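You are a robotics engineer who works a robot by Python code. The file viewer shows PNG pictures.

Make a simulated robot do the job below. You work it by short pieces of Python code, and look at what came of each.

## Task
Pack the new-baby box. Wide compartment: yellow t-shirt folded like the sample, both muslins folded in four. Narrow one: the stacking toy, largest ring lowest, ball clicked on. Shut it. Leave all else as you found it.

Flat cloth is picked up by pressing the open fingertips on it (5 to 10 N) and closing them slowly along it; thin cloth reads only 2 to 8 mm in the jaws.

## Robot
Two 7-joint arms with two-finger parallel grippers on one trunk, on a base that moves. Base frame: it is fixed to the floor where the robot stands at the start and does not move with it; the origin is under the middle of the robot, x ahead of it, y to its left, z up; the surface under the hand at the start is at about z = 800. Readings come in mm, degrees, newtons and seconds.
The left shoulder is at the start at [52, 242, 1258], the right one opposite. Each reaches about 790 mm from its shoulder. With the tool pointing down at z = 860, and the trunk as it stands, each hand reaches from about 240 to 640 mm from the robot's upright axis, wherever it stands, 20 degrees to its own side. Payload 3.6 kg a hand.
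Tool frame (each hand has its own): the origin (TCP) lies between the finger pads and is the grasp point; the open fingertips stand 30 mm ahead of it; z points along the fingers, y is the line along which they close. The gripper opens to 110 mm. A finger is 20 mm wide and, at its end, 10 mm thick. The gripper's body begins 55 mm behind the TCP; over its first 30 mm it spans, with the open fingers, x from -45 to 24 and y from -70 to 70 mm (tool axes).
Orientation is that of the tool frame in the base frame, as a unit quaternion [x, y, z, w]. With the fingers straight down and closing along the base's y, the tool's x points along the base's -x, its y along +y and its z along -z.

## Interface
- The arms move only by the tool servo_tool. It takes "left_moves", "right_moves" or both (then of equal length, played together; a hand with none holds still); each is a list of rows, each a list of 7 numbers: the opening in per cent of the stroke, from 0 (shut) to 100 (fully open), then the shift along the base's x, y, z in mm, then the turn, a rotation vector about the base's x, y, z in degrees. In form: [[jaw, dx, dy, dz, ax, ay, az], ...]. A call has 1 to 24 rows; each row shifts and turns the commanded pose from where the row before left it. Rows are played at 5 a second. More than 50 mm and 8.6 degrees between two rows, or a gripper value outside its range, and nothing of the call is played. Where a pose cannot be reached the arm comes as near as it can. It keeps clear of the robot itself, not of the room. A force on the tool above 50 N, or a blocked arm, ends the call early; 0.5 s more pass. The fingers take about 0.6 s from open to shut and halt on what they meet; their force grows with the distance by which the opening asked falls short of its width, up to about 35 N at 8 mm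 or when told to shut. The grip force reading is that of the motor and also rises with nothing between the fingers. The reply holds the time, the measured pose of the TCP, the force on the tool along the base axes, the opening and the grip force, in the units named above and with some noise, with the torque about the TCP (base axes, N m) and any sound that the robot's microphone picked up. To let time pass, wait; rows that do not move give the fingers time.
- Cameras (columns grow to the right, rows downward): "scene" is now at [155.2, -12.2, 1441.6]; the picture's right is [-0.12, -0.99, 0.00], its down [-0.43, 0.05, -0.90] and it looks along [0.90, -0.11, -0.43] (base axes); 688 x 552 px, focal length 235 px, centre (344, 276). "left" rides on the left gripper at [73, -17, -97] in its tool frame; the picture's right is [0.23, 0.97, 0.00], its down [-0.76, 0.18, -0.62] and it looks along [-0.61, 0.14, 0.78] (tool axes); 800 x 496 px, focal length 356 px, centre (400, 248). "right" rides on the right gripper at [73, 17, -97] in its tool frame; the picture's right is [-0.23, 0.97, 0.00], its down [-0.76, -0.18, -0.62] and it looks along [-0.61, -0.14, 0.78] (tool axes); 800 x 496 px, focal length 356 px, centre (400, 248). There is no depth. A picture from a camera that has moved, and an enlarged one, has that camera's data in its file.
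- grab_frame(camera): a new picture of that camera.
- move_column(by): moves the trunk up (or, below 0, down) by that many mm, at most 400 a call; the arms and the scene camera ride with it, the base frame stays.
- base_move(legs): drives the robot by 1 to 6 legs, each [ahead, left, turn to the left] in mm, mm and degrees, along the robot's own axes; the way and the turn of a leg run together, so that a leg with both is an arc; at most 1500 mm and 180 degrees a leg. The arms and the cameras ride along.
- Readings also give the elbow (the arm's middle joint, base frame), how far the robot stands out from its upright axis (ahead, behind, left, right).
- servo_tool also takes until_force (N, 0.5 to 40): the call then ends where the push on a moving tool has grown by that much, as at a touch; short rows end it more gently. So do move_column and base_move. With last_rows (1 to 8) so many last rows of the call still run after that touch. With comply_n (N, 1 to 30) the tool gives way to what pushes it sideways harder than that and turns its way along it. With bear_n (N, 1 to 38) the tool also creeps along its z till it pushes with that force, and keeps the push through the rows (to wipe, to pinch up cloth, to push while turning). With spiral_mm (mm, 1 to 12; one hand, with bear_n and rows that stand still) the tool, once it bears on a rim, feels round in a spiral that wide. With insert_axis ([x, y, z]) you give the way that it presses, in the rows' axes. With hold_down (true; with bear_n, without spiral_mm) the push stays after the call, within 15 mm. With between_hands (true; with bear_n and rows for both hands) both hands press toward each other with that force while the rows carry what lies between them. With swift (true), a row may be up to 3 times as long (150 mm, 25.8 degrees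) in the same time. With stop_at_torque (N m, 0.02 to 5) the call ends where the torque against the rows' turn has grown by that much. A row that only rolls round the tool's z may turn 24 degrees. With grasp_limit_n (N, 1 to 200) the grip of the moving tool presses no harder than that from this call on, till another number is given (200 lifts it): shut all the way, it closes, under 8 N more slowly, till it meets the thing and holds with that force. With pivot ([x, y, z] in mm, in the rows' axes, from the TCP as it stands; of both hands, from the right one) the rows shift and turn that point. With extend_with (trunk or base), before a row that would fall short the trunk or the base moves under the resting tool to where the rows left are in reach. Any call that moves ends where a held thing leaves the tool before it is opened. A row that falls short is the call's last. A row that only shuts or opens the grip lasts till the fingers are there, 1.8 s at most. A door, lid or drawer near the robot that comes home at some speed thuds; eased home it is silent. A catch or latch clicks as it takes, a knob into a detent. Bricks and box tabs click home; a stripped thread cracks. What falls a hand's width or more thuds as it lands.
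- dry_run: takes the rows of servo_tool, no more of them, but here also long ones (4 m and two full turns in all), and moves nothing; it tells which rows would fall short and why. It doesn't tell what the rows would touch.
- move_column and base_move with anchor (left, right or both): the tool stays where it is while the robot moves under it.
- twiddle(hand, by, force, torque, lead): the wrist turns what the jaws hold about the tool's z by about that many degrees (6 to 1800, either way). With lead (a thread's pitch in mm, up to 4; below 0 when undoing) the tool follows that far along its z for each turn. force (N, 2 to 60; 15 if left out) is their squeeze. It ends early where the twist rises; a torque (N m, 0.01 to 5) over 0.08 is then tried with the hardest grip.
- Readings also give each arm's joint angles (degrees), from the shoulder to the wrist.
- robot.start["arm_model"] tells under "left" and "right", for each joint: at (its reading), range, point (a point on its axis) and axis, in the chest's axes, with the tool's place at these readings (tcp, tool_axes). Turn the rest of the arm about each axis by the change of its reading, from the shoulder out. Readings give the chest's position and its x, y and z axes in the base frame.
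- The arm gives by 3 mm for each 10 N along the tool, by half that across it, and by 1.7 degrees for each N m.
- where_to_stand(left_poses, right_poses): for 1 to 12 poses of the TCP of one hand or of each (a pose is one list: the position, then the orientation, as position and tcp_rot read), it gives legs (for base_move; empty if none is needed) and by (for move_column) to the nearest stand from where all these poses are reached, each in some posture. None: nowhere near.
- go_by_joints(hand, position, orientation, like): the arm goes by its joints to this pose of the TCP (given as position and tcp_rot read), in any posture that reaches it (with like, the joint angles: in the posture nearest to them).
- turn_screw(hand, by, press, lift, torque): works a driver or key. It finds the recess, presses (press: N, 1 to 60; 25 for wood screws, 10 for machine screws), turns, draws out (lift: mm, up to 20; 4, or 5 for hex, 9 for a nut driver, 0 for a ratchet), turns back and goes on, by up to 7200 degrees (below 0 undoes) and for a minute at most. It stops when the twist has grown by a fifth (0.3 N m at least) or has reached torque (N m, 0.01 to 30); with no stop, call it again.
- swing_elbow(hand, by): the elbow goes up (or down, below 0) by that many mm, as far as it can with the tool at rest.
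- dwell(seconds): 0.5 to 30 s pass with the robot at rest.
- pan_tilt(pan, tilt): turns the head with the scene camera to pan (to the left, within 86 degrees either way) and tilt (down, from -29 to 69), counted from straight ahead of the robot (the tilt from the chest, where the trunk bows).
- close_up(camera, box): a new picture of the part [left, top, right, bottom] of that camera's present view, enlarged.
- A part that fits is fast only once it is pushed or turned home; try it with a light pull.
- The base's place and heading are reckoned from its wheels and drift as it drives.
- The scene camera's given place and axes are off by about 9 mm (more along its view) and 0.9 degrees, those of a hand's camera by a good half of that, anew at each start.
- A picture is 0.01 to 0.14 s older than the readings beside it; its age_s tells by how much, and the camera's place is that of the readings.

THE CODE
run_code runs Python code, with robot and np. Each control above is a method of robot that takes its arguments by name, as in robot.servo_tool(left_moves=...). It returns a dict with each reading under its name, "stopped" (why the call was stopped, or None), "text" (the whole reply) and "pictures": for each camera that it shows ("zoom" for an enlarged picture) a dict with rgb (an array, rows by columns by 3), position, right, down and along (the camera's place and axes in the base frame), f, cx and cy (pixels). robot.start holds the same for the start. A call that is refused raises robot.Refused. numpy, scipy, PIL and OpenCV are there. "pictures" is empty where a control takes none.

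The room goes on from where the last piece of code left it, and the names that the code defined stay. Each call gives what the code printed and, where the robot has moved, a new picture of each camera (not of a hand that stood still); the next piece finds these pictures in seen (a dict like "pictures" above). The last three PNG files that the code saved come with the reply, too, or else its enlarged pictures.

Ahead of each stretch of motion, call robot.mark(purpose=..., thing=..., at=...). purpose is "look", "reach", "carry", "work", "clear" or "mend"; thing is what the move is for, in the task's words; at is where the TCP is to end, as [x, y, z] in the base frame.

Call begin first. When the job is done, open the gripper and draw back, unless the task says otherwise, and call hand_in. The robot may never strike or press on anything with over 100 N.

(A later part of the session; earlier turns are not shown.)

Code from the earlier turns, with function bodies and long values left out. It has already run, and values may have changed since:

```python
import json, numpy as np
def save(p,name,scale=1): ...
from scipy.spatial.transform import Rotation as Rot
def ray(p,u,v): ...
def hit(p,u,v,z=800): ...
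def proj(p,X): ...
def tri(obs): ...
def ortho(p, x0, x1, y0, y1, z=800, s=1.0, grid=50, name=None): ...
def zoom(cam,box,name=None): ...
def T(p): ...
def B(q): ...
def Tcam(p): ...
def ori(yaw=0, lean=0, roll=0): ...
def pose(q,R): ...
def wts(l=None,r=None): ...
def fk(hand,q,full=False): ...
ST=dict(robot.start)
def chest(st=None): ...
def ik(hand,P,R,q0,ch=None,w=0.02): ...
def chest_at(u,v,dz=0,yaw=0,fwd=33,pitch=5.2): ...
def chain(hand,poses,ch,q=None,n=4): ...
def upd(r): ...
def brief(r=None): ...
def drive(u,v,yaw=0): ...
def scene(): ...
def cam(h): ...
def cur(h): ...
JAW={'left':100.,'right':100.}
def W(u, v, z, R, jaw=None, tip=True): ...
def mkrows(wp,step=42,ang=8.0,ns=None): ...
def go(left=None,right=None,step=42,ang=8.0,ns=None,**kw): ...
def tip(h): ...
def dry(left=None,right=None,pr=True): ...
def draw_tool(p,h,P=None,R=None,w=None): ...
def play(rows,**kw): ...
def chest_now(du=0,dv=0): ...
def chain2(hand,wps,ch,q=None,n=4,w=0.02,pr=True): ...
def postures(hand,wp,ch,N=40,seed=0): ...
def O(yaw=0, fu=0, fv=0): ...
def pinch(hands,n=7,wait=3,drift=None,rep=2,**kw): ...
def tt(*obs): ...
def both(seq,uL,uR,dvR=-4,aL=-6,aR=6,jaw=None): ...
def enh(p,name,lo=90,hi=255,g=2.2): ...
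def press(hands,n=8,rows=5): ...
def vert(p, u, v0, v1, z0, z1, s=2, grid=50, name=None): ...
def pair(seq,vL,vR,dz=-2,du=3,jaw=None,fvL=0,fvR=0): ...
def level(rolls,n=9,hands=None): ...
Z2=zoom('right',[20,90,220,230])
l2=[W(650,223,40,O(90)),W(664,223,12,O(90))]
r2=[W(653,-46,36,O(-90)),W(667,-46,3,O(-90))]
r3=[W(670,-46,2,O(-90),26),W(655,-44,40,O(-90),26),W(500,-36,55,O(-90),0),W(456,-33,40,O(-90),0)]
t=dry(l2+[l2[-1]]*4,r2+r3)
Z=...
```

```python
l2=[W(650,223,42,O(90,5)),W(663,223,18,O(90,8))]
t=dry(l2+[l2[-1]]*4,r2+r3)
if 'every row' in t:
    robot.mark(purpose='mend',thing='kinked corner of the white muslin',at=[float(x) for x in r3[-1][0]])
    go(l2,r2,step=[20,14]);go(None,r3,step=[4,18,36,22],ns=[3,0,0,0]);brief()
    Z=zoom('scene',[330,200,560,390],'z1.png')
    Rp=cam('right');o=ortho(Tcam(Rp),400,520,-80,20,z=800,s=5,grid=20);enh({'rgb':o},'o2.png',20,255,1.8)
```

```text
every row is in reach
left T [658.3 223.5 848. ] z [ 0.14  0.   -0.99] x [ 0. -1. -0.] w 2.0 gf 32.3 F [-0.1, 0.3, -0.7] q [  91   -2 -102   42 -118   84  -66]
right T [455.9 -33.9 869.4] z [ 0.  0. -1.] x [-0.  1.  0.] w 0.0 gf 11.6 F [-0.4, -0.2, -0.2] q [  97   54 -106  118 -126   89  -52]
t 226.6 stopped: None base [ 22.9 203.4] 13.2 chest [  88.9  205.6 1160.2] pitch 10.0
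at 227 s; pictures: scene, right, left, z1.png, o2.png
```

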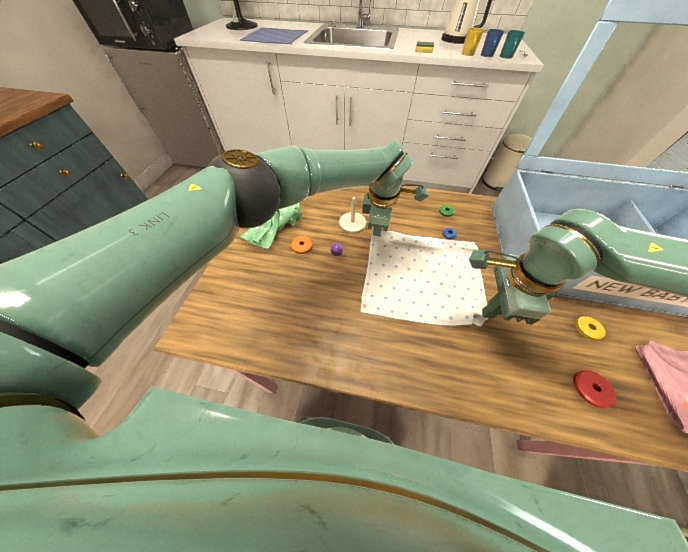

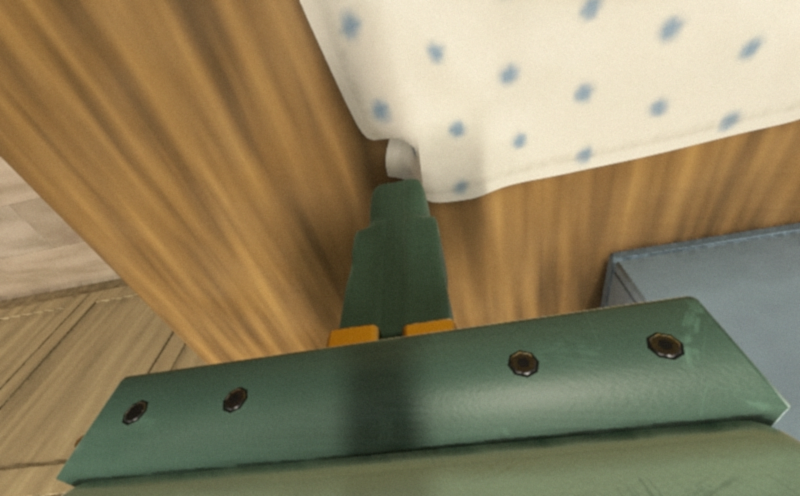

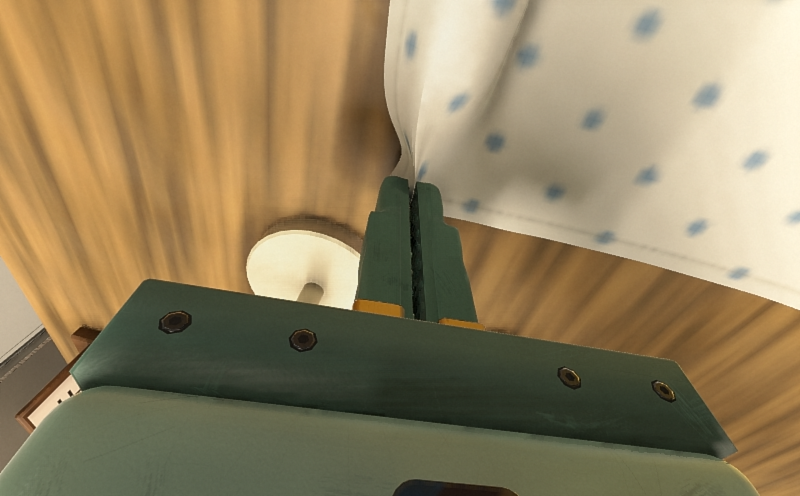

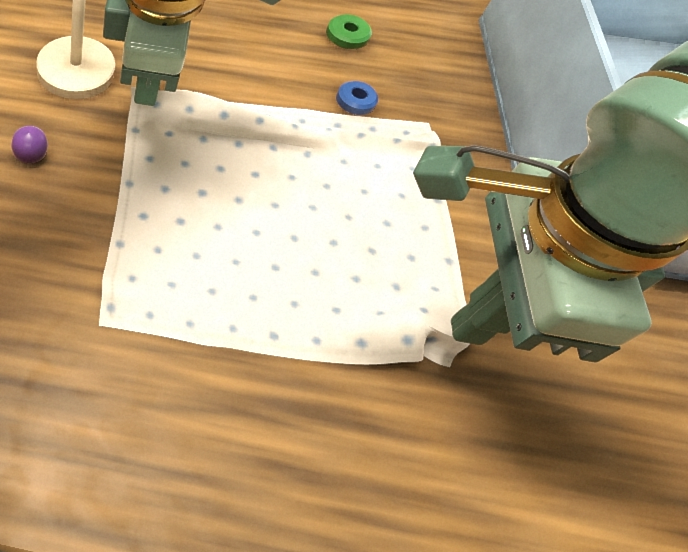

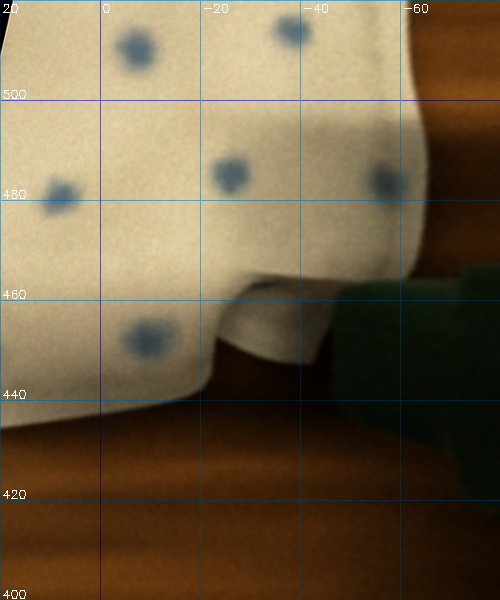

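```python
go(None,[W(450,-38,14,O(-90),0),W(450,-38,2,O(-90),0)],step=[14,8])
d=B([-24,-17,0])/6
rows=[[0,0,0,0,0,0,0]]*3+[[0,float(d[0]),float(d[1]),0,0,0,0]]*6
robot.mark(purpose='mend',thing='kinked corner of the white muslin',at=[float(x) for x in W(426,-55,0,O(-90))[0]])
play({'right':rows},bear_n=3);brief();print(tip('right'))
go(None,[W(428,-54,30,O(-90),8),W(520,-46,70,O(-90),32),W(650,-44,40,O(-90),32)],step=[14,34,30])
Z=zoom('scene',[330,200,560,390],'z1.png')
Rp=cam('right');o=ortho(Tcam(Rp),600,720,-80,20,z=800,s=5,grid=20);enh({'rgb':o},'o2.png',20,255,1.8)
```

```text
left T [658.1 223.7 848. ] z [ 0.14  0.   -0.99] x [ 0. -1. -0.] w 2.0 gf 32.5 F [0.0, 0.2, -0.8] q [  91   -2 -102   42 -118   84  -66]
right T [426.7 -55.1 828.1] z [ 0. -0. -1.] x [-0.01  1.   -0.  ] w 0.0 gf 11.9 F [0.9, 0.5, 4.1] q [  92   58 -108  121 -132   84  -49]
t 230.7 stopped: None base [ 22.9 203.4] 13.2 chest [  88.8  205.8 1160.3] pitch 10.0
[426.8 -55.1  -1.9]
at 233 s; pictures: scene, right, z1.png, o2.png
```

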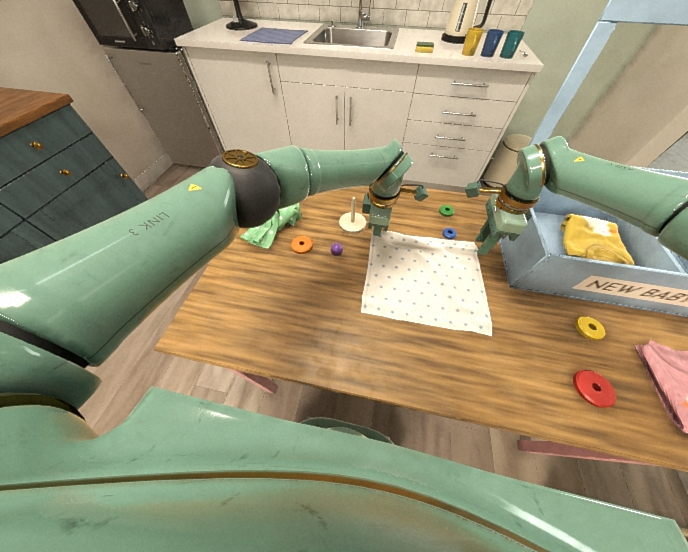

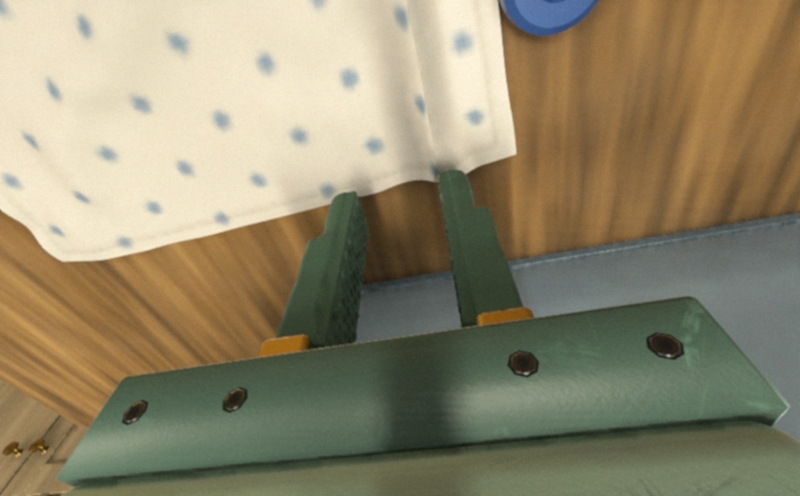

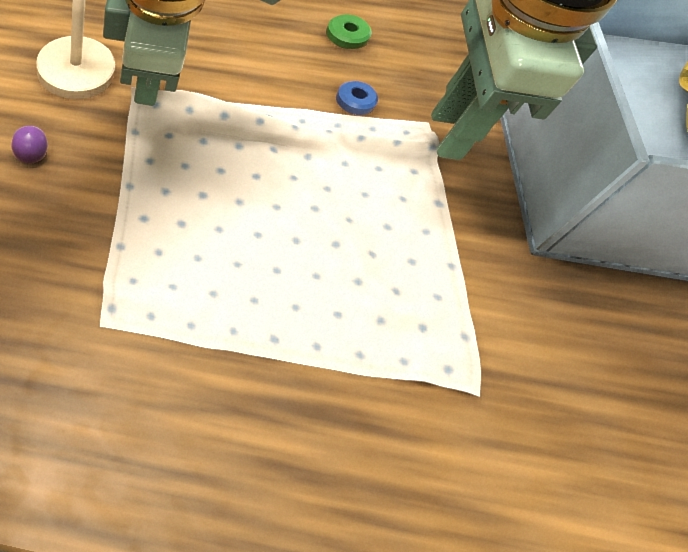

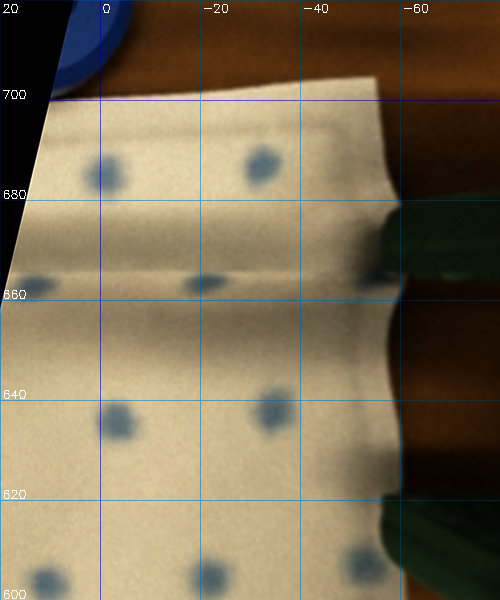

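```python
for uc in (681,676,671):
    r_=[W(uc-2,-42,18,O(-90),30),W(uc,-42,3,O(-90),30)]
    t=dry(None,r_+[W(uc,-42,-3,O(-90))])
    if 'every row' in t: break
print(uc)
if 'every row' in t:
    robot.mark(purpose='work',thing='pinch the far right corner of the white muslin',at=[float(x) for x in W(uc-4,-42,-2,O(-90))[0]])
    go(None,r_,step=[18,9])
    c=press(['right'],9)
    if abs(c['right'][1])<16:
        r=pinch(['right'],9,wait=0,drift={'right':[-4,0,0]});brief()
```

```text
every row is in reach
681
right F tool [ 0.2  0.9 -8.7] centre of pressure x,y (mm) -10.1 -13.5 tip [681.  -42.5  -1.7]
left T [657.8 223.8 848.4] z [ 0.14  0.   -0.99] x [ 0. -1. -0.] w 2.0 gf 32.2 F [-0.2, -0.1, -1.0] q [  91   -2 -102   42 -118   84  -66]
right T [678.  -42.5 828.7] z [ 0.01  0.01 -1.  ] x [0.   1.   0.01] w 2.0 gf 35.1 F [1.7, 0.3, 8.6] q [  90   18 -101   38 -110   87  -96]
t 240.1 stopped: None base [ 22.9 203.4] 13.2 chest [  88.4  205.9 1160.6] pitch 9.9
at 240 s; pictures: scene, right
```

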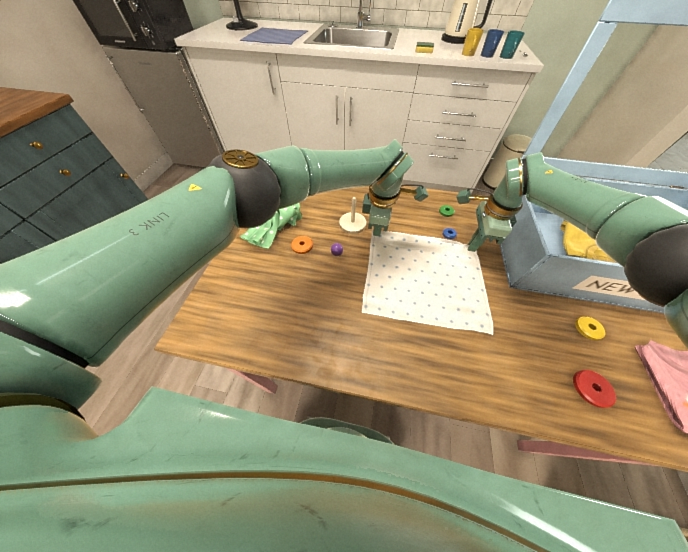

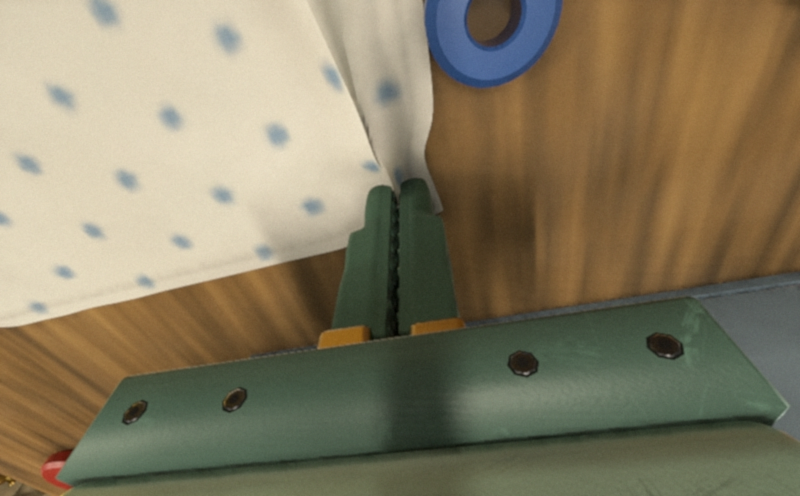

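```python
Z=zoom('scene',[330,200,560,390]);o=ortho(Tcam(Z),380,720,-110,280,z=801,s=2.4);enh({'rgb':o},'o1.png',20,255,1.8)
Lp,Rp=cam('left'),cam('right');enh(Lp,'z2.png',20,255,1.6)
```

```text
at 240 s; pictures: o1.png, z2.png
```

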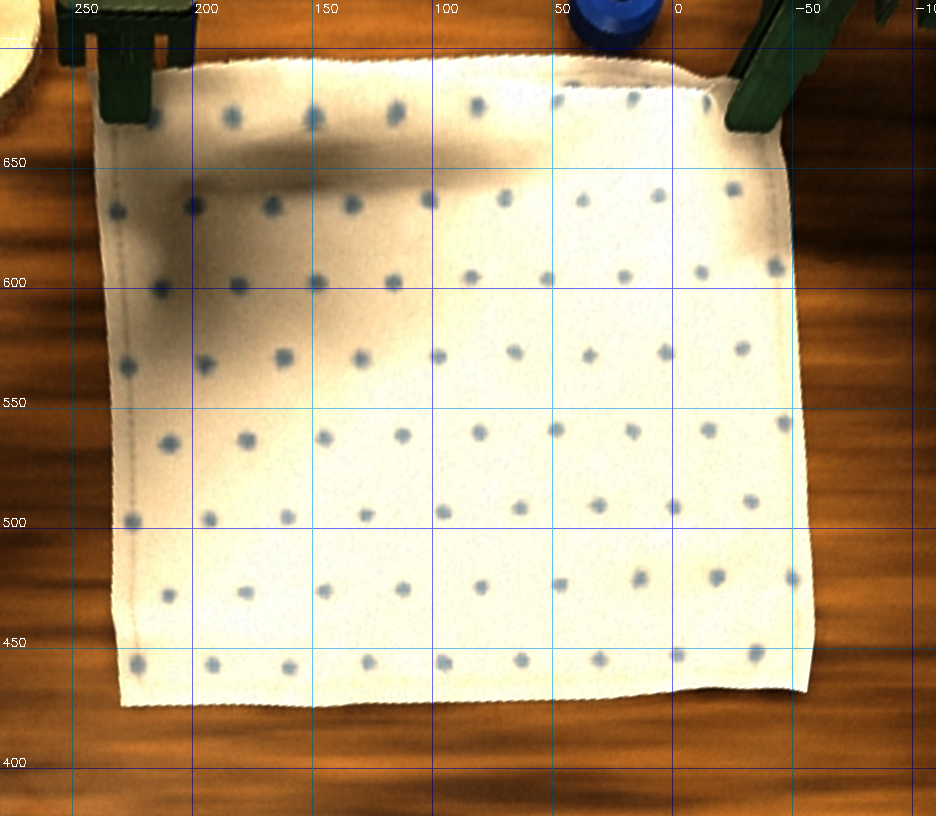

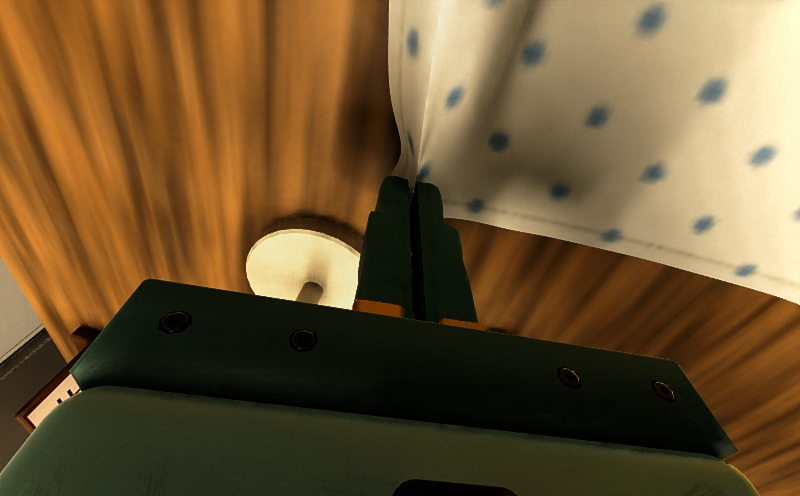

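```python
l2=[W(u,v,z,O(90,f)) for u,v,z,f in[(652,223,48,10),(615,221,82,14),(565,219,90,19),(515,217,66,24),(488,216,38,28),(477,216,22,29)]]
r2=[W(u,v,z,O(-90,f)) for u,v,z,f in[(664,-44,44,6),(625,-46,79,12),(574,-49,87,18),(524,-51,63,24),(497,-52,35,28),(486,-52,19,29)]]
l3=[W(475,216,22,O(90,29),22),W(474,214,44,O(90,18),18),W(510,208,38,O(90,5),0),W(515,206,9,O(90),0),W(465,206,6.5,O(90)),W(412,206,6,O(90)),W(405,206,50,O(90),10)]
r3=[W(484,-52,19,O(-90,29),22),W(483,-50,41,O(-90,18),18),W(519,-44,35,O(-90,5),0),W(524,-42,5.5,O(-90),0),W(474,-42,3,O(-90)),W(421,-42,2.5,O(-90)),W(414,-42,50,O(-90),10)]
t=dry(l2+l3,r2+r3)
if 'every row' in t:
    robot.mark(purpose='work',thing='fold the white muslin in half',at=[float(x) for x in l2[-1][0]])
    go(l2,r2,step=[22,26,26,26,20,12]);brief()
    Z=zoom('scene',[330,200,560,390],'z1.png')
```

```text
every row is in reach
left T [462.9 216.  848.8] z [ 0.48 -0.   -0.88] x [-0. -1.  0.] w 2.0 gf 32.7 F [-0.2, 0.2, -0.7] q [ 100   10 -117  114 -158   91    0]
right T [470.1 -52.3 840.1] z [ 0.48 -0.   -0.88] x [ 0.  1. -0.] w 2.0 gf 34.9 F [-0.9, 0.2, 0.4] q [ 109   55 -135  129 -164   67  -11]
t 244.4 stopped: None base [ 22.9 203.4] 13.2 chest [  88.5  205.4 1160.2] pitch 9.9
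at 244 s; pictures: scene, right, left, z1.png
```

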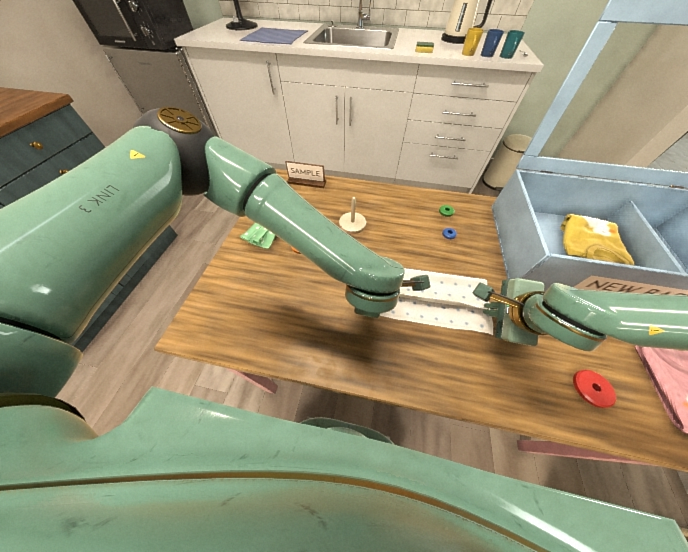

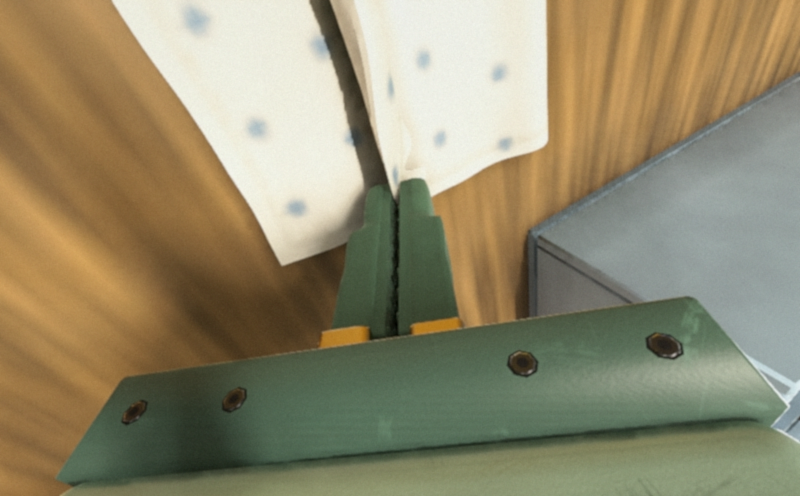

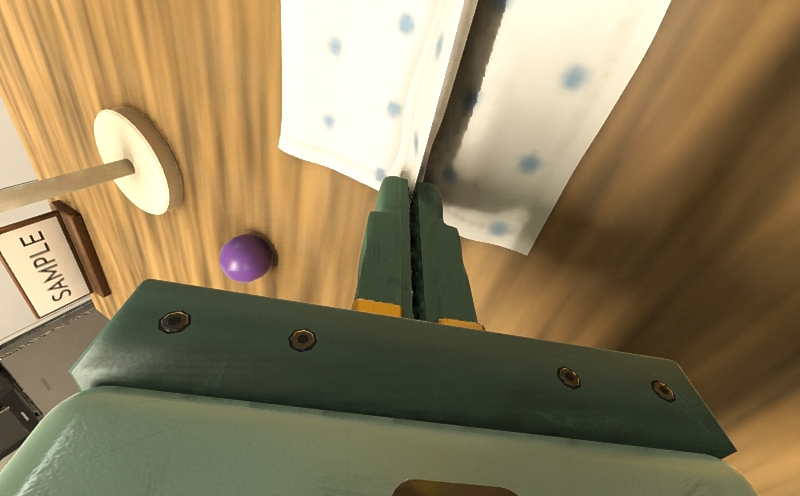

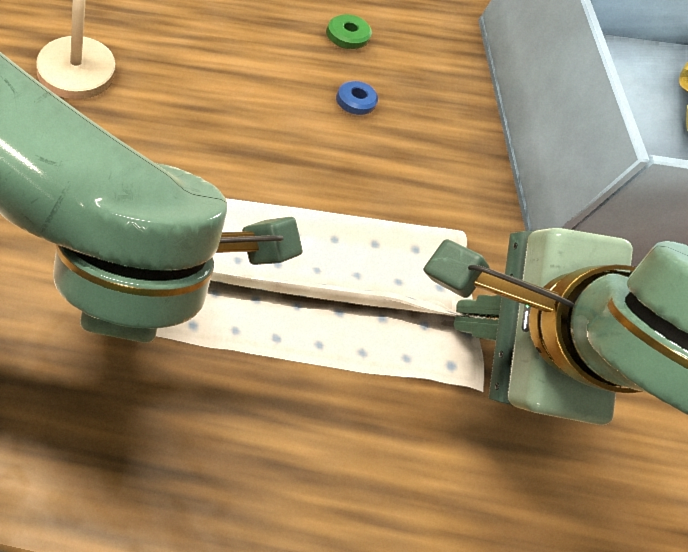

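```python
Lp,Rp=cam('left'),cam('right')
print('L near',T(hit(Lp,527,254,801)),'fold',T(hit(Lp,279,149,806)))
print('R near',T(hit(Rp,282,265,798)),'fold',T(hit(Rp,546,146,803)))
print('scene near R',T(hit(Z,484,391,801)),'fold R',T(hit(Z,466,232,808)),'fold mid',T(hit(Z,228,199,808)))
```

```text
L near [422.7 226.6 801. ] fold [558. 232. 806.]
R near [430.1 -66.3 798. ] fold [576.1 -70.6 803. ]
scene near R [432.1 -56.9 801. ] fold R [571.1 -57.9 808. ] fold mid [564.7 140.9 808. ]
at 244 s; pictures: none, as the robot has not moved
```

```python
l3[0]=W(483,216,22,O(90,29),22);l3[1]=W(481,214,44,O(90,18),18)
robot.mark(purpose='work',thing='smooth the edge of the white muslin',at=[float(x) for x in l3[-2][0]])
go(l3,r3,step=[10,16,20,14,16,16,25],ns=[3,0,0,0,0,0,0]);brief()
Z=zoom('scene',[330,200,560,390],'z1.png');o=ortho(Tcam(Z),380,620,-110,280,z=803,s=2.4);enh({'rgb':o},'o1.png',20,255,1.8)
```

```text
left T [404.9 205.9 879.7] z [-0. -0. -1.] x [ 0. -1.  0.] w 10.1 gf 0.1 F [-0.1, 0.3, -0.8] q [  99   12 -105  110 -123   90  -18]
right T [414.4 -41.5 880.2] z [ 0. -0. -1.] x [-0.  1. -0.] w 10.1 gf 0.0 F [-0.4, -0.1, -0.3] q [ 112   56 -123  127 -122   80  -42]
t 249.2 stopped: None base [ 22.9 203.4] 13.2 chest [  88.5  205.8 1161.2] pitch 9.9
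at 249 s; pictures: scene, right, left, z1.png, o1.png
```

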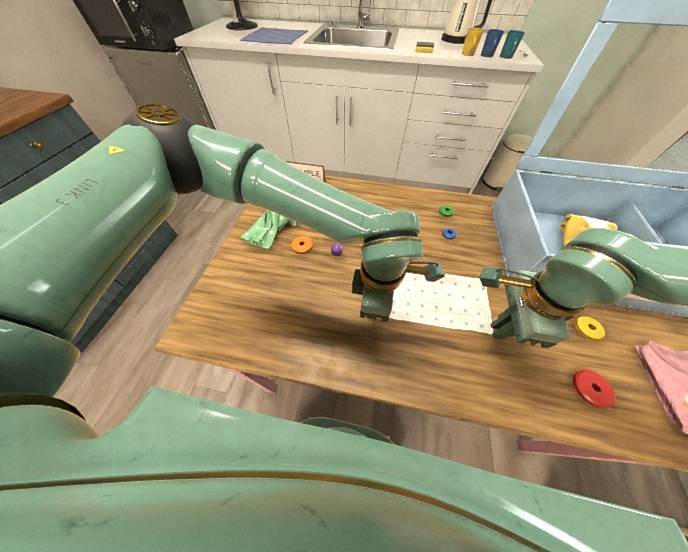

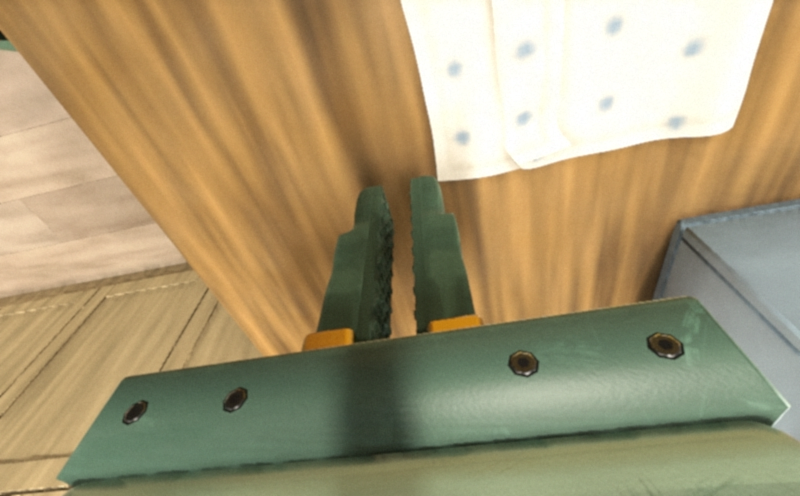

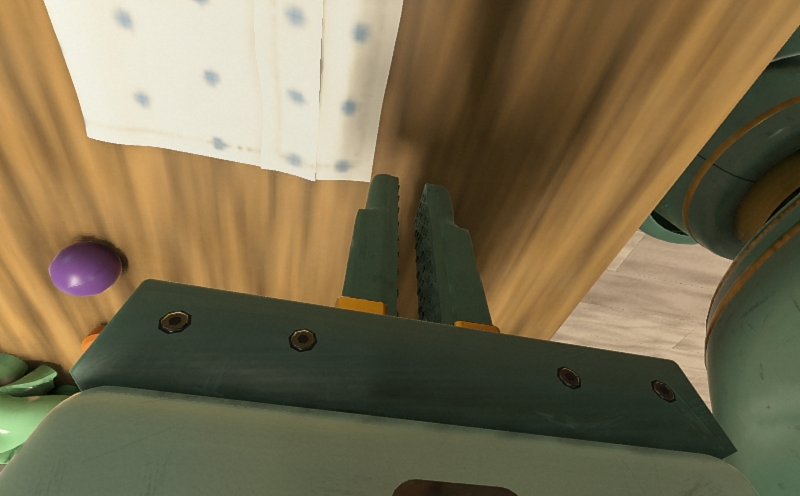

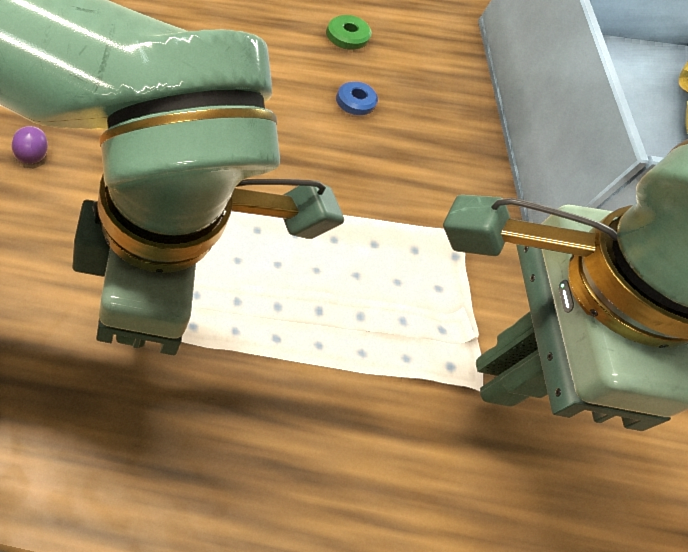

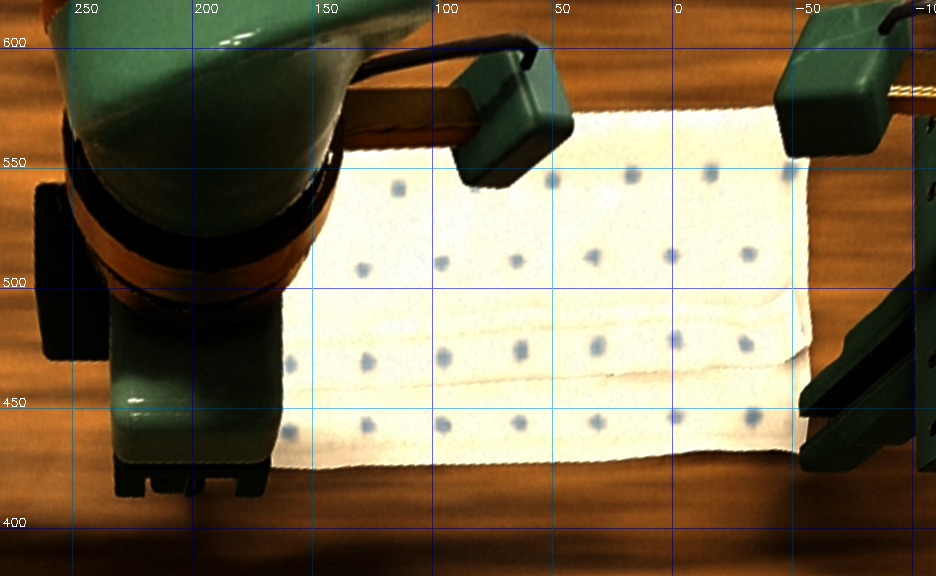

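```python
Lp,Rp=cam('left'),cam('right')
a=ortho(Tcam(Lp),400,580,150,250,z=803,s=4.5,grid=20);b=ortho(Tcam(Rp),400,580,-90,10,z=800,s=4.5,grid=20)
enh({'rgb':np.hstack([a,b])},'o1.png',150,255,1.6)
```

```text
at 249 s; pictures: o1.png
```

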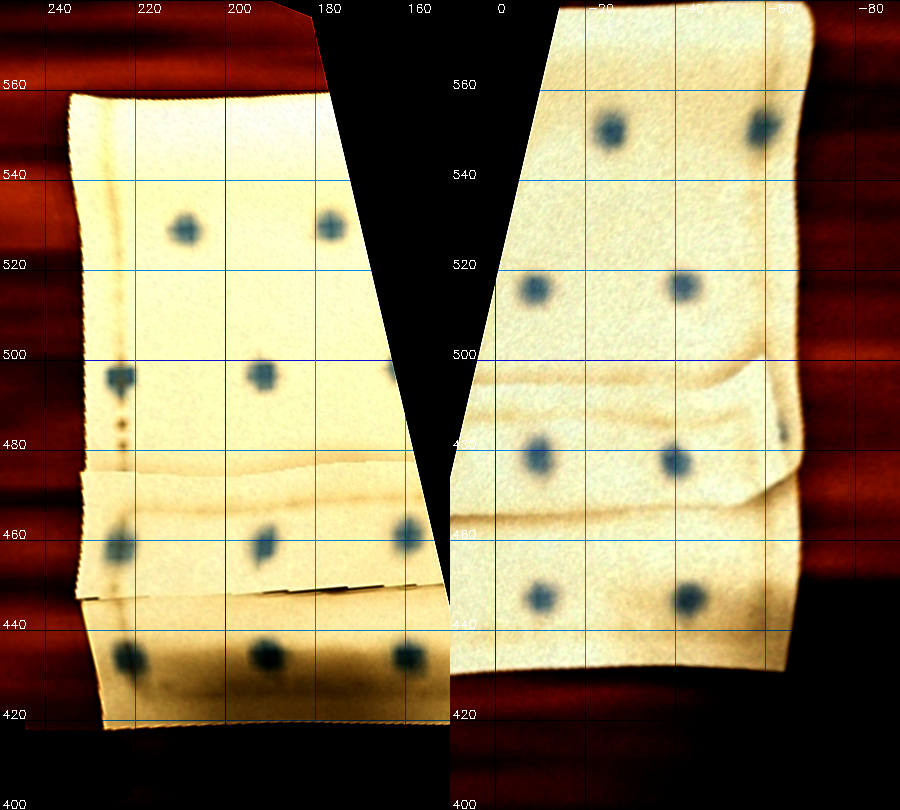

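```python
l=[W(470,212,36,O(90,-2),30),W(489,214,18,O(90,-2),30),W(489,214,6,O(90,-2),30)]
r_=[W(485,-44,34,O(-90,-1.8),30),W(507,-45,15,O(-90,-1.8),30),W(507,-45,3,O(-90,-1.8),30)]
robot.mark(purpose='work',thing='spread the folded-back edge of the white muslin',at=[float(x) for x in W(456,214,3,O(90))[0]])
go(l,r_,step=[30,16,8])
c=press(['left','right'],7)
```

```text
left F tool [ 0.2 -0.9 -8.1] centre of pressure x,y (mm) -4.1 -8.8 tip [489.4 213.6   3.2]
right F tool [-0.8 -0.4 -8.1] centre of pressure x,y (mm) -6.3 19.7 tip [506.9 -45.6  -0.6]
at 252 s; pictures: scene, right, left
```

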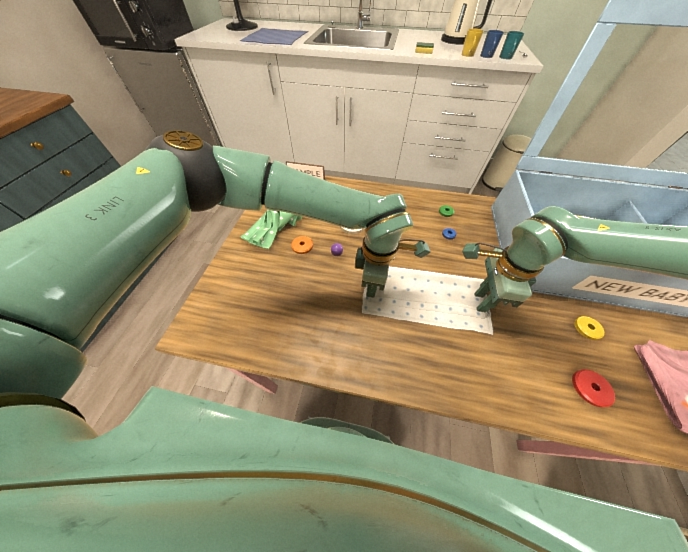

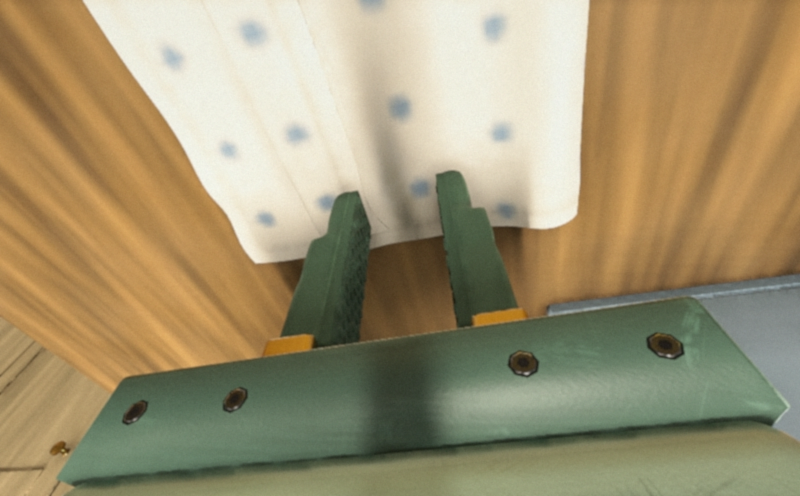

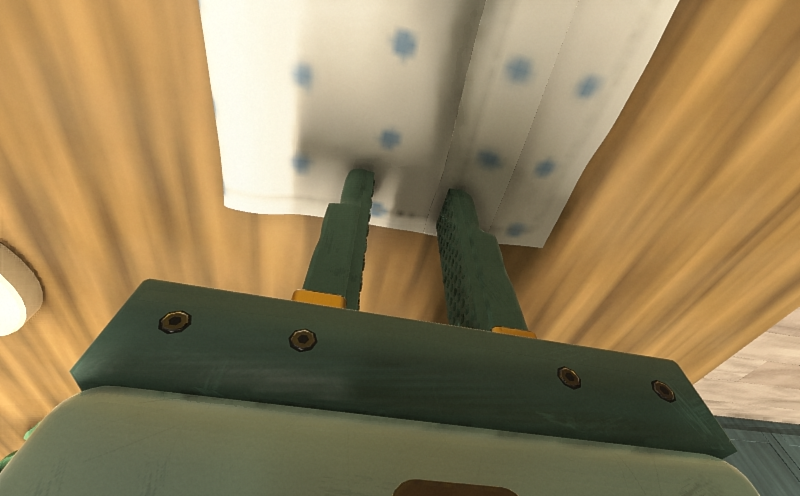

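```python
def spread(spec,w1=96,n=7,k=11):
    # spec: hand -> (table-frame unit direction of the moving finger, total roll about tool x)
    rows={}
    for h,(dirn,roll) in spec.items():
        P,R=cur(h);w0=JAW[h]*1.1;ws=np.linspace(w0,w1,k+1);s=ws+8
        fr=(1/s[0]-1/s)/(1/s[0]-1/s[-1]);rows[h]=[]
        for i in range(1,k+1):
            rv=R.apply([roll*(fr[i]-fr[i-1]),0,0]);d=R.apply([0,0,30])-(Rot.from_rotvec(np.radians(rv))*R).apply([0,0,30])
            d=d+B(list(dirn)+[0])*(ws[i]-ws[i-1])/2
            rows[h].append([float(ws[i]/1.1)]+[float(x) for x in d]+[float(x) for x in rv])
    return play(rows,bear_n=n)
M0={h:np.array(ST[h+'_ft_torque']) for h in JAW}
level({'left':0.15,'right':-0.8},n=7)
for h in JAW:
    P,R=cur(h);print(h,'dM',R.inv().apply(np.array(ST[h+'_ft_torque'])-M0[h]).round(3))
spread({'left':((-1,0),0.8),'right':((-1,0),-0.5)});brief()
```

```text
left dM [ 0.046 -0.02  -0.   ]
right dM [ 0.036 -0.023 -0.03 ]
left T [457.9 213.3 832.8] z [-0. -0. -1.] x [-0. -1.  0.] w 96.3 gf 0.5 F [1.4, 0.4, 7.0] q [  94   12 -108   97 -123   84  -27]
right T [476.  -45.2 829. ] z [ 0.  0. -1.] x [0. 1. 0.] w 96.3 gf 1.0 F [1.9, 0.0, 6.8] q [ 103   49 -121  109 -118   73  -49]
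t 255.2 stopped: None base [ 22.9 203.4] 13.2 chest [  87.9  205.9 1161.5] pitch 9.8
at 255 s; pictures: scene, right, left
```

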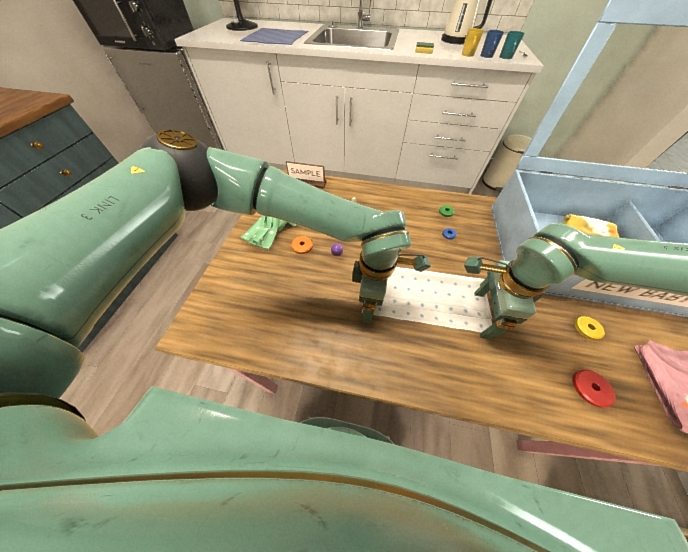

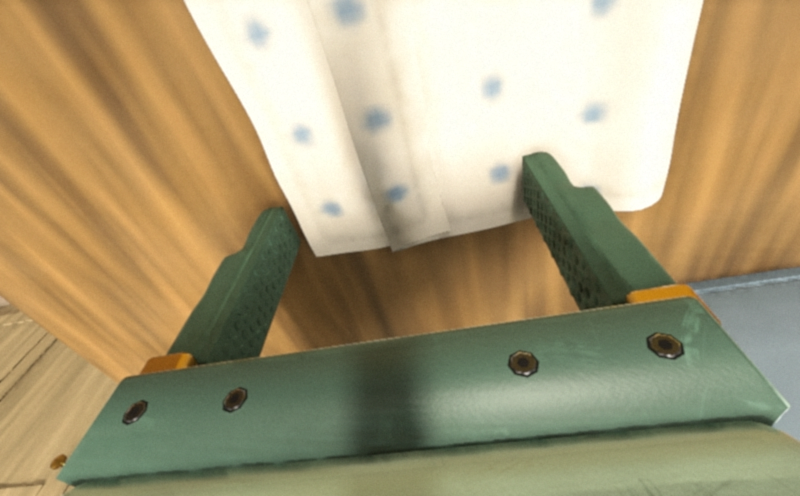

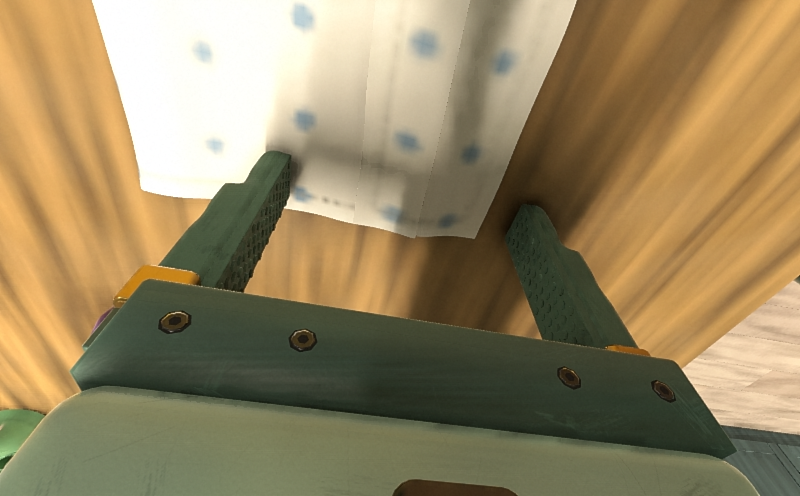

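```python
l=[W(465,214,26,O(90,-1),90),W(530,218,30,O(90,-2),40),W(550,220,18,O(90,-2),27),W(550,220,6,O(90,-2),27)]
r_=[W(483,-46,22,O(-90,-1),90),W(548,-53,27,O(-90,-1.3),40),W(568.5,-56,15,O(-90,-1.3),27),W(568.5,-56,3,O(-90,-1.3),27)]
robot.mark(purpose='mend',thing='white muslin, ends of its fold',at=[float(x) for x in l[-1][0]])
go(l[:3],r_[:3],step=[14,18,12]);brief()
Lp,Rp=cam('left'),cam('right')
a=ortho(Tcam(Lp),500,600,170,260,z=804,s=5,grid=20);b=ortho(Tcam(Rp),500,600,-90,0,z=801,s=5,grid=20)
enh({'rgb':np.hstack([a,b])},'o1.png',40,255,1.6)
```

```text
left T [549.7 221.1 844.8] z [-0.05  0.   -1.  ] x [ 0. -1. -0.] w 27.3 gf 0.0 F [-0.4, -0.1, -0.7] q [  95    7 -107   72 -112   87  -50]
right T [567.6 -56.  841.1] z [-0.04 -0.   -1.  ] x [ 0.  1. -0.] w 26.9 gf 0.3 F [-0.4, -0.1, -0.2] q [ 102   39 -117   84 -106   78  -69]
t 257.3 stopped: None base [ 22.9 203.4] 13.2 chest [  88.5  205.8 1161.3] pitch 9.9
at 257 s; pictures: scene, right, left, o1.png
```

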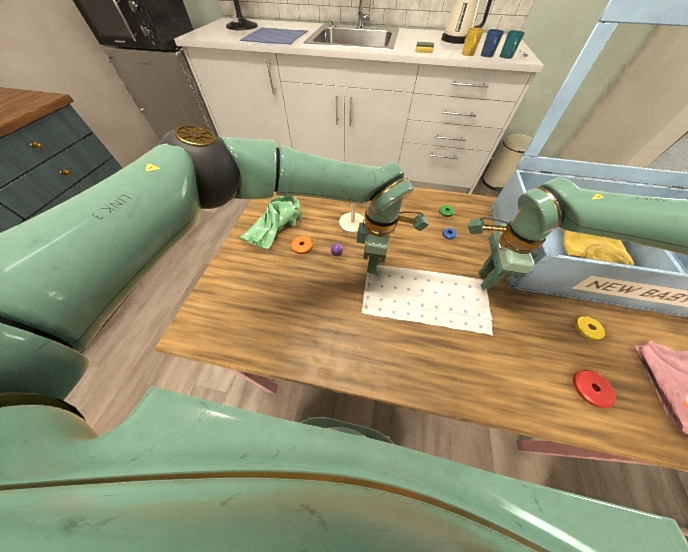

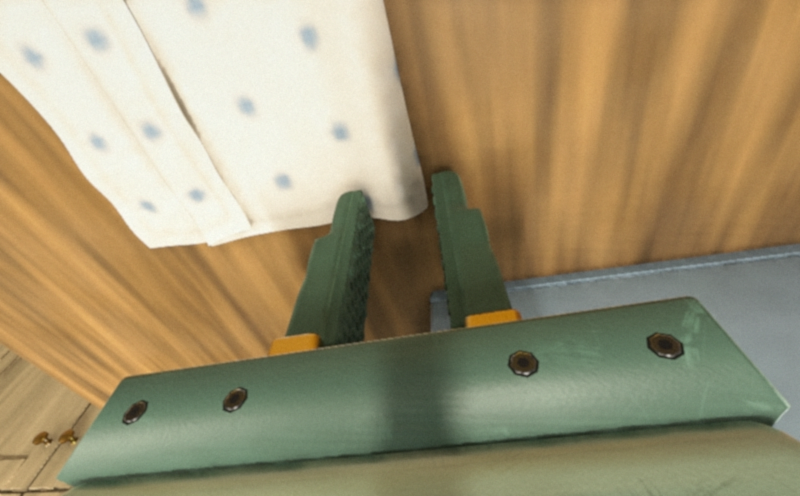

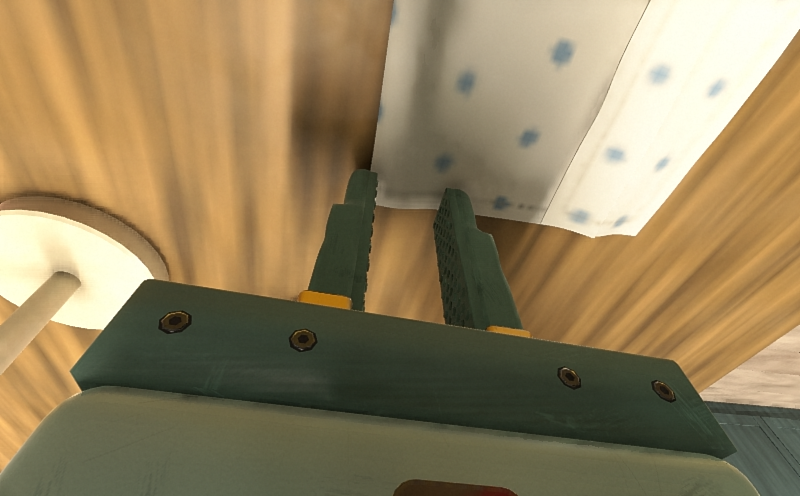

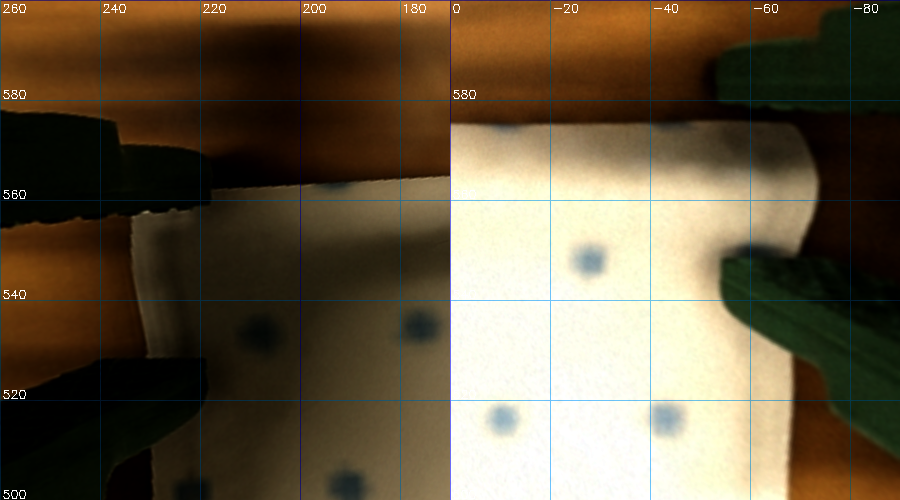

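```python
go([W(554,218,6,O(90,-2),27)],[W(566.5,-56,3,O(-90,-1.3),27)],step=7)
robot.mark(purpose='work',thing='pinch the fold of the white muslin',at=[float(x) for x in W(544,218,3,O(90))[0]])
r=pinch(['left','right'],8,wait=5,drift={'left':[-10,0,0],'right':[-10,0,0]});brief();print(tip('left'),tip('right'))
```

```text
>> stopped in row 11 (right hand): the held thing left the tool; the commanded pose is now the measured one
left T [551.6 216.9 832.5] z [-0.02 -0.   -1.  ] x [-0. -1.  0.] w 14.8 gf 0.5 F [-0.1, 0.1, 0.8] q [  94    7 -107   72 -113   84  -49]
right T [564.3 -56.1 828.8] z [-0.02  0.   -1.  ] x [0. 1. 0.] w 14.4 gf 0.1 F [0.0, -0.6, 1.4] q [ 100   40 -117   85 -107   75  -67]
t 261.0 stopped: stopped in row 11 (right hand): the held thing left the tool; the commanded pose is now the measured one base [ 22.9 203.4] 13.2 chest [  88.1  205.7 1161.1] pitch 9.9
[551.  216.8   2.5] [563.7 -55.9  -1.2]
at 261 s; pictures: scene, right, left
```

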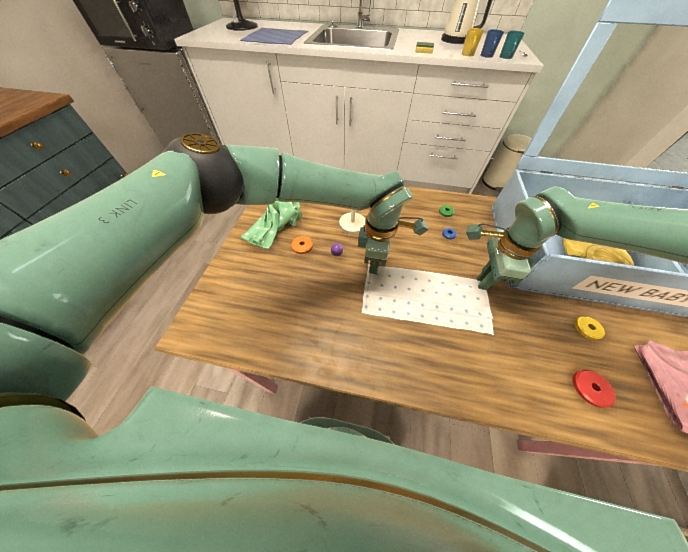

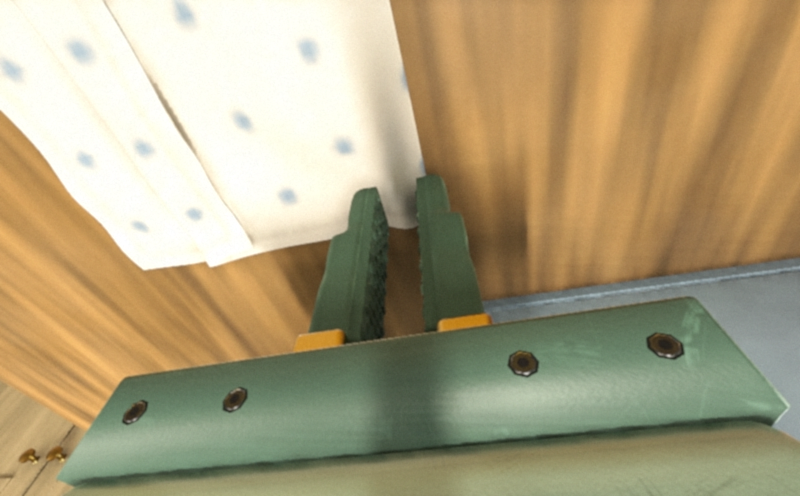

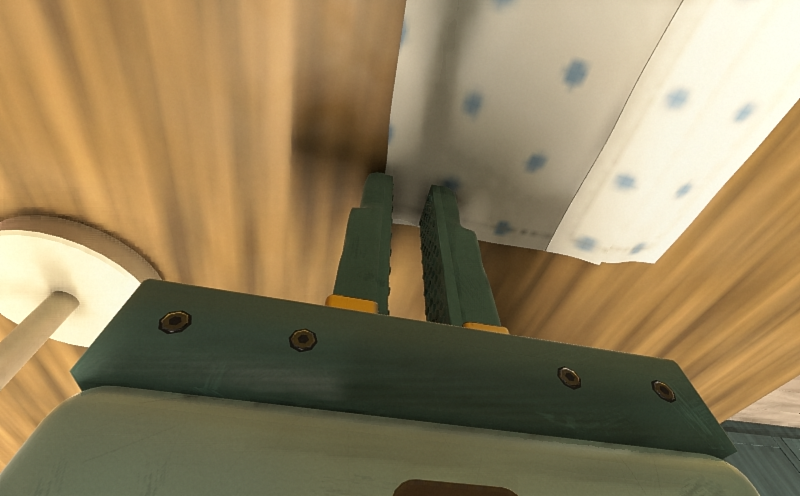

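```python
JAW['left']=14.8/1.1;JAW['right']=14.4/1.1
def play(rows,**kw):
    hs=list(rows);n=len(rows[hs[0]]);nb=int(np.ceil(n/24));sz=int(np.ceil(n/nb))
    for a in range(0,n,sz):
        r=upd(robot.servo_tool(**{h+'_moves':rows[h][a:a+sz] for h in hs},**kw))
        for h in hs: JAW[h]=rows[h][a:a+sz][-1][0]
        extra=[l for l in r['text'].split('\n') if not l.startswith(('time','left_','right_','trunk','robot x','stands','chest','head','left joints','right joints'))]
        if extra: print('>>',' | '.join(extra))
        if r['stopped']:
            for h in hs:
                if ST[h+'_finger_force']<3: JAW[h]=min(100,ST[h+'_gripper_width']/1.1)
            break
    return r
r=pinch(['left','right'],8,wait=3,drift={'left':[-7,0,0],'right':[-7,0,0]});brief();print(tip('left'),tip('right'))
```

```text
>> stopped in row 7 (right hand): the held thing left the tool; the commanded pose is now the measured one
left T [550.3 217.1 832.8] z [-0.02 -0.   -1.  ] x [ 0. -1.  0.] w 6.6 gf 0.0 F [-0.1, -0.3, 0.7] q [  94    7 -108   73 -114   84  -48]
right T [563.1 -55.6 829.1] z [-0.02  0.   -1.  ] x [0. 1. 0.] w 6.2 gf 1.0 F [0.0, -0.2, 0.9] q [ 100   40 -117   86 -108   75  -67]
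t 263.1 stopped: stopped in row 7 (right hand): the held thing left the tool; the commanded pose is now the measured one base [ 22.9 203.4] 13.2 chest [  88.1  205.7 1161.1] pitch 9.9
[549.8 217.    2.8] [562.6 -55.5  -0.9]
at 263 s; pictures: scene, right, left
```

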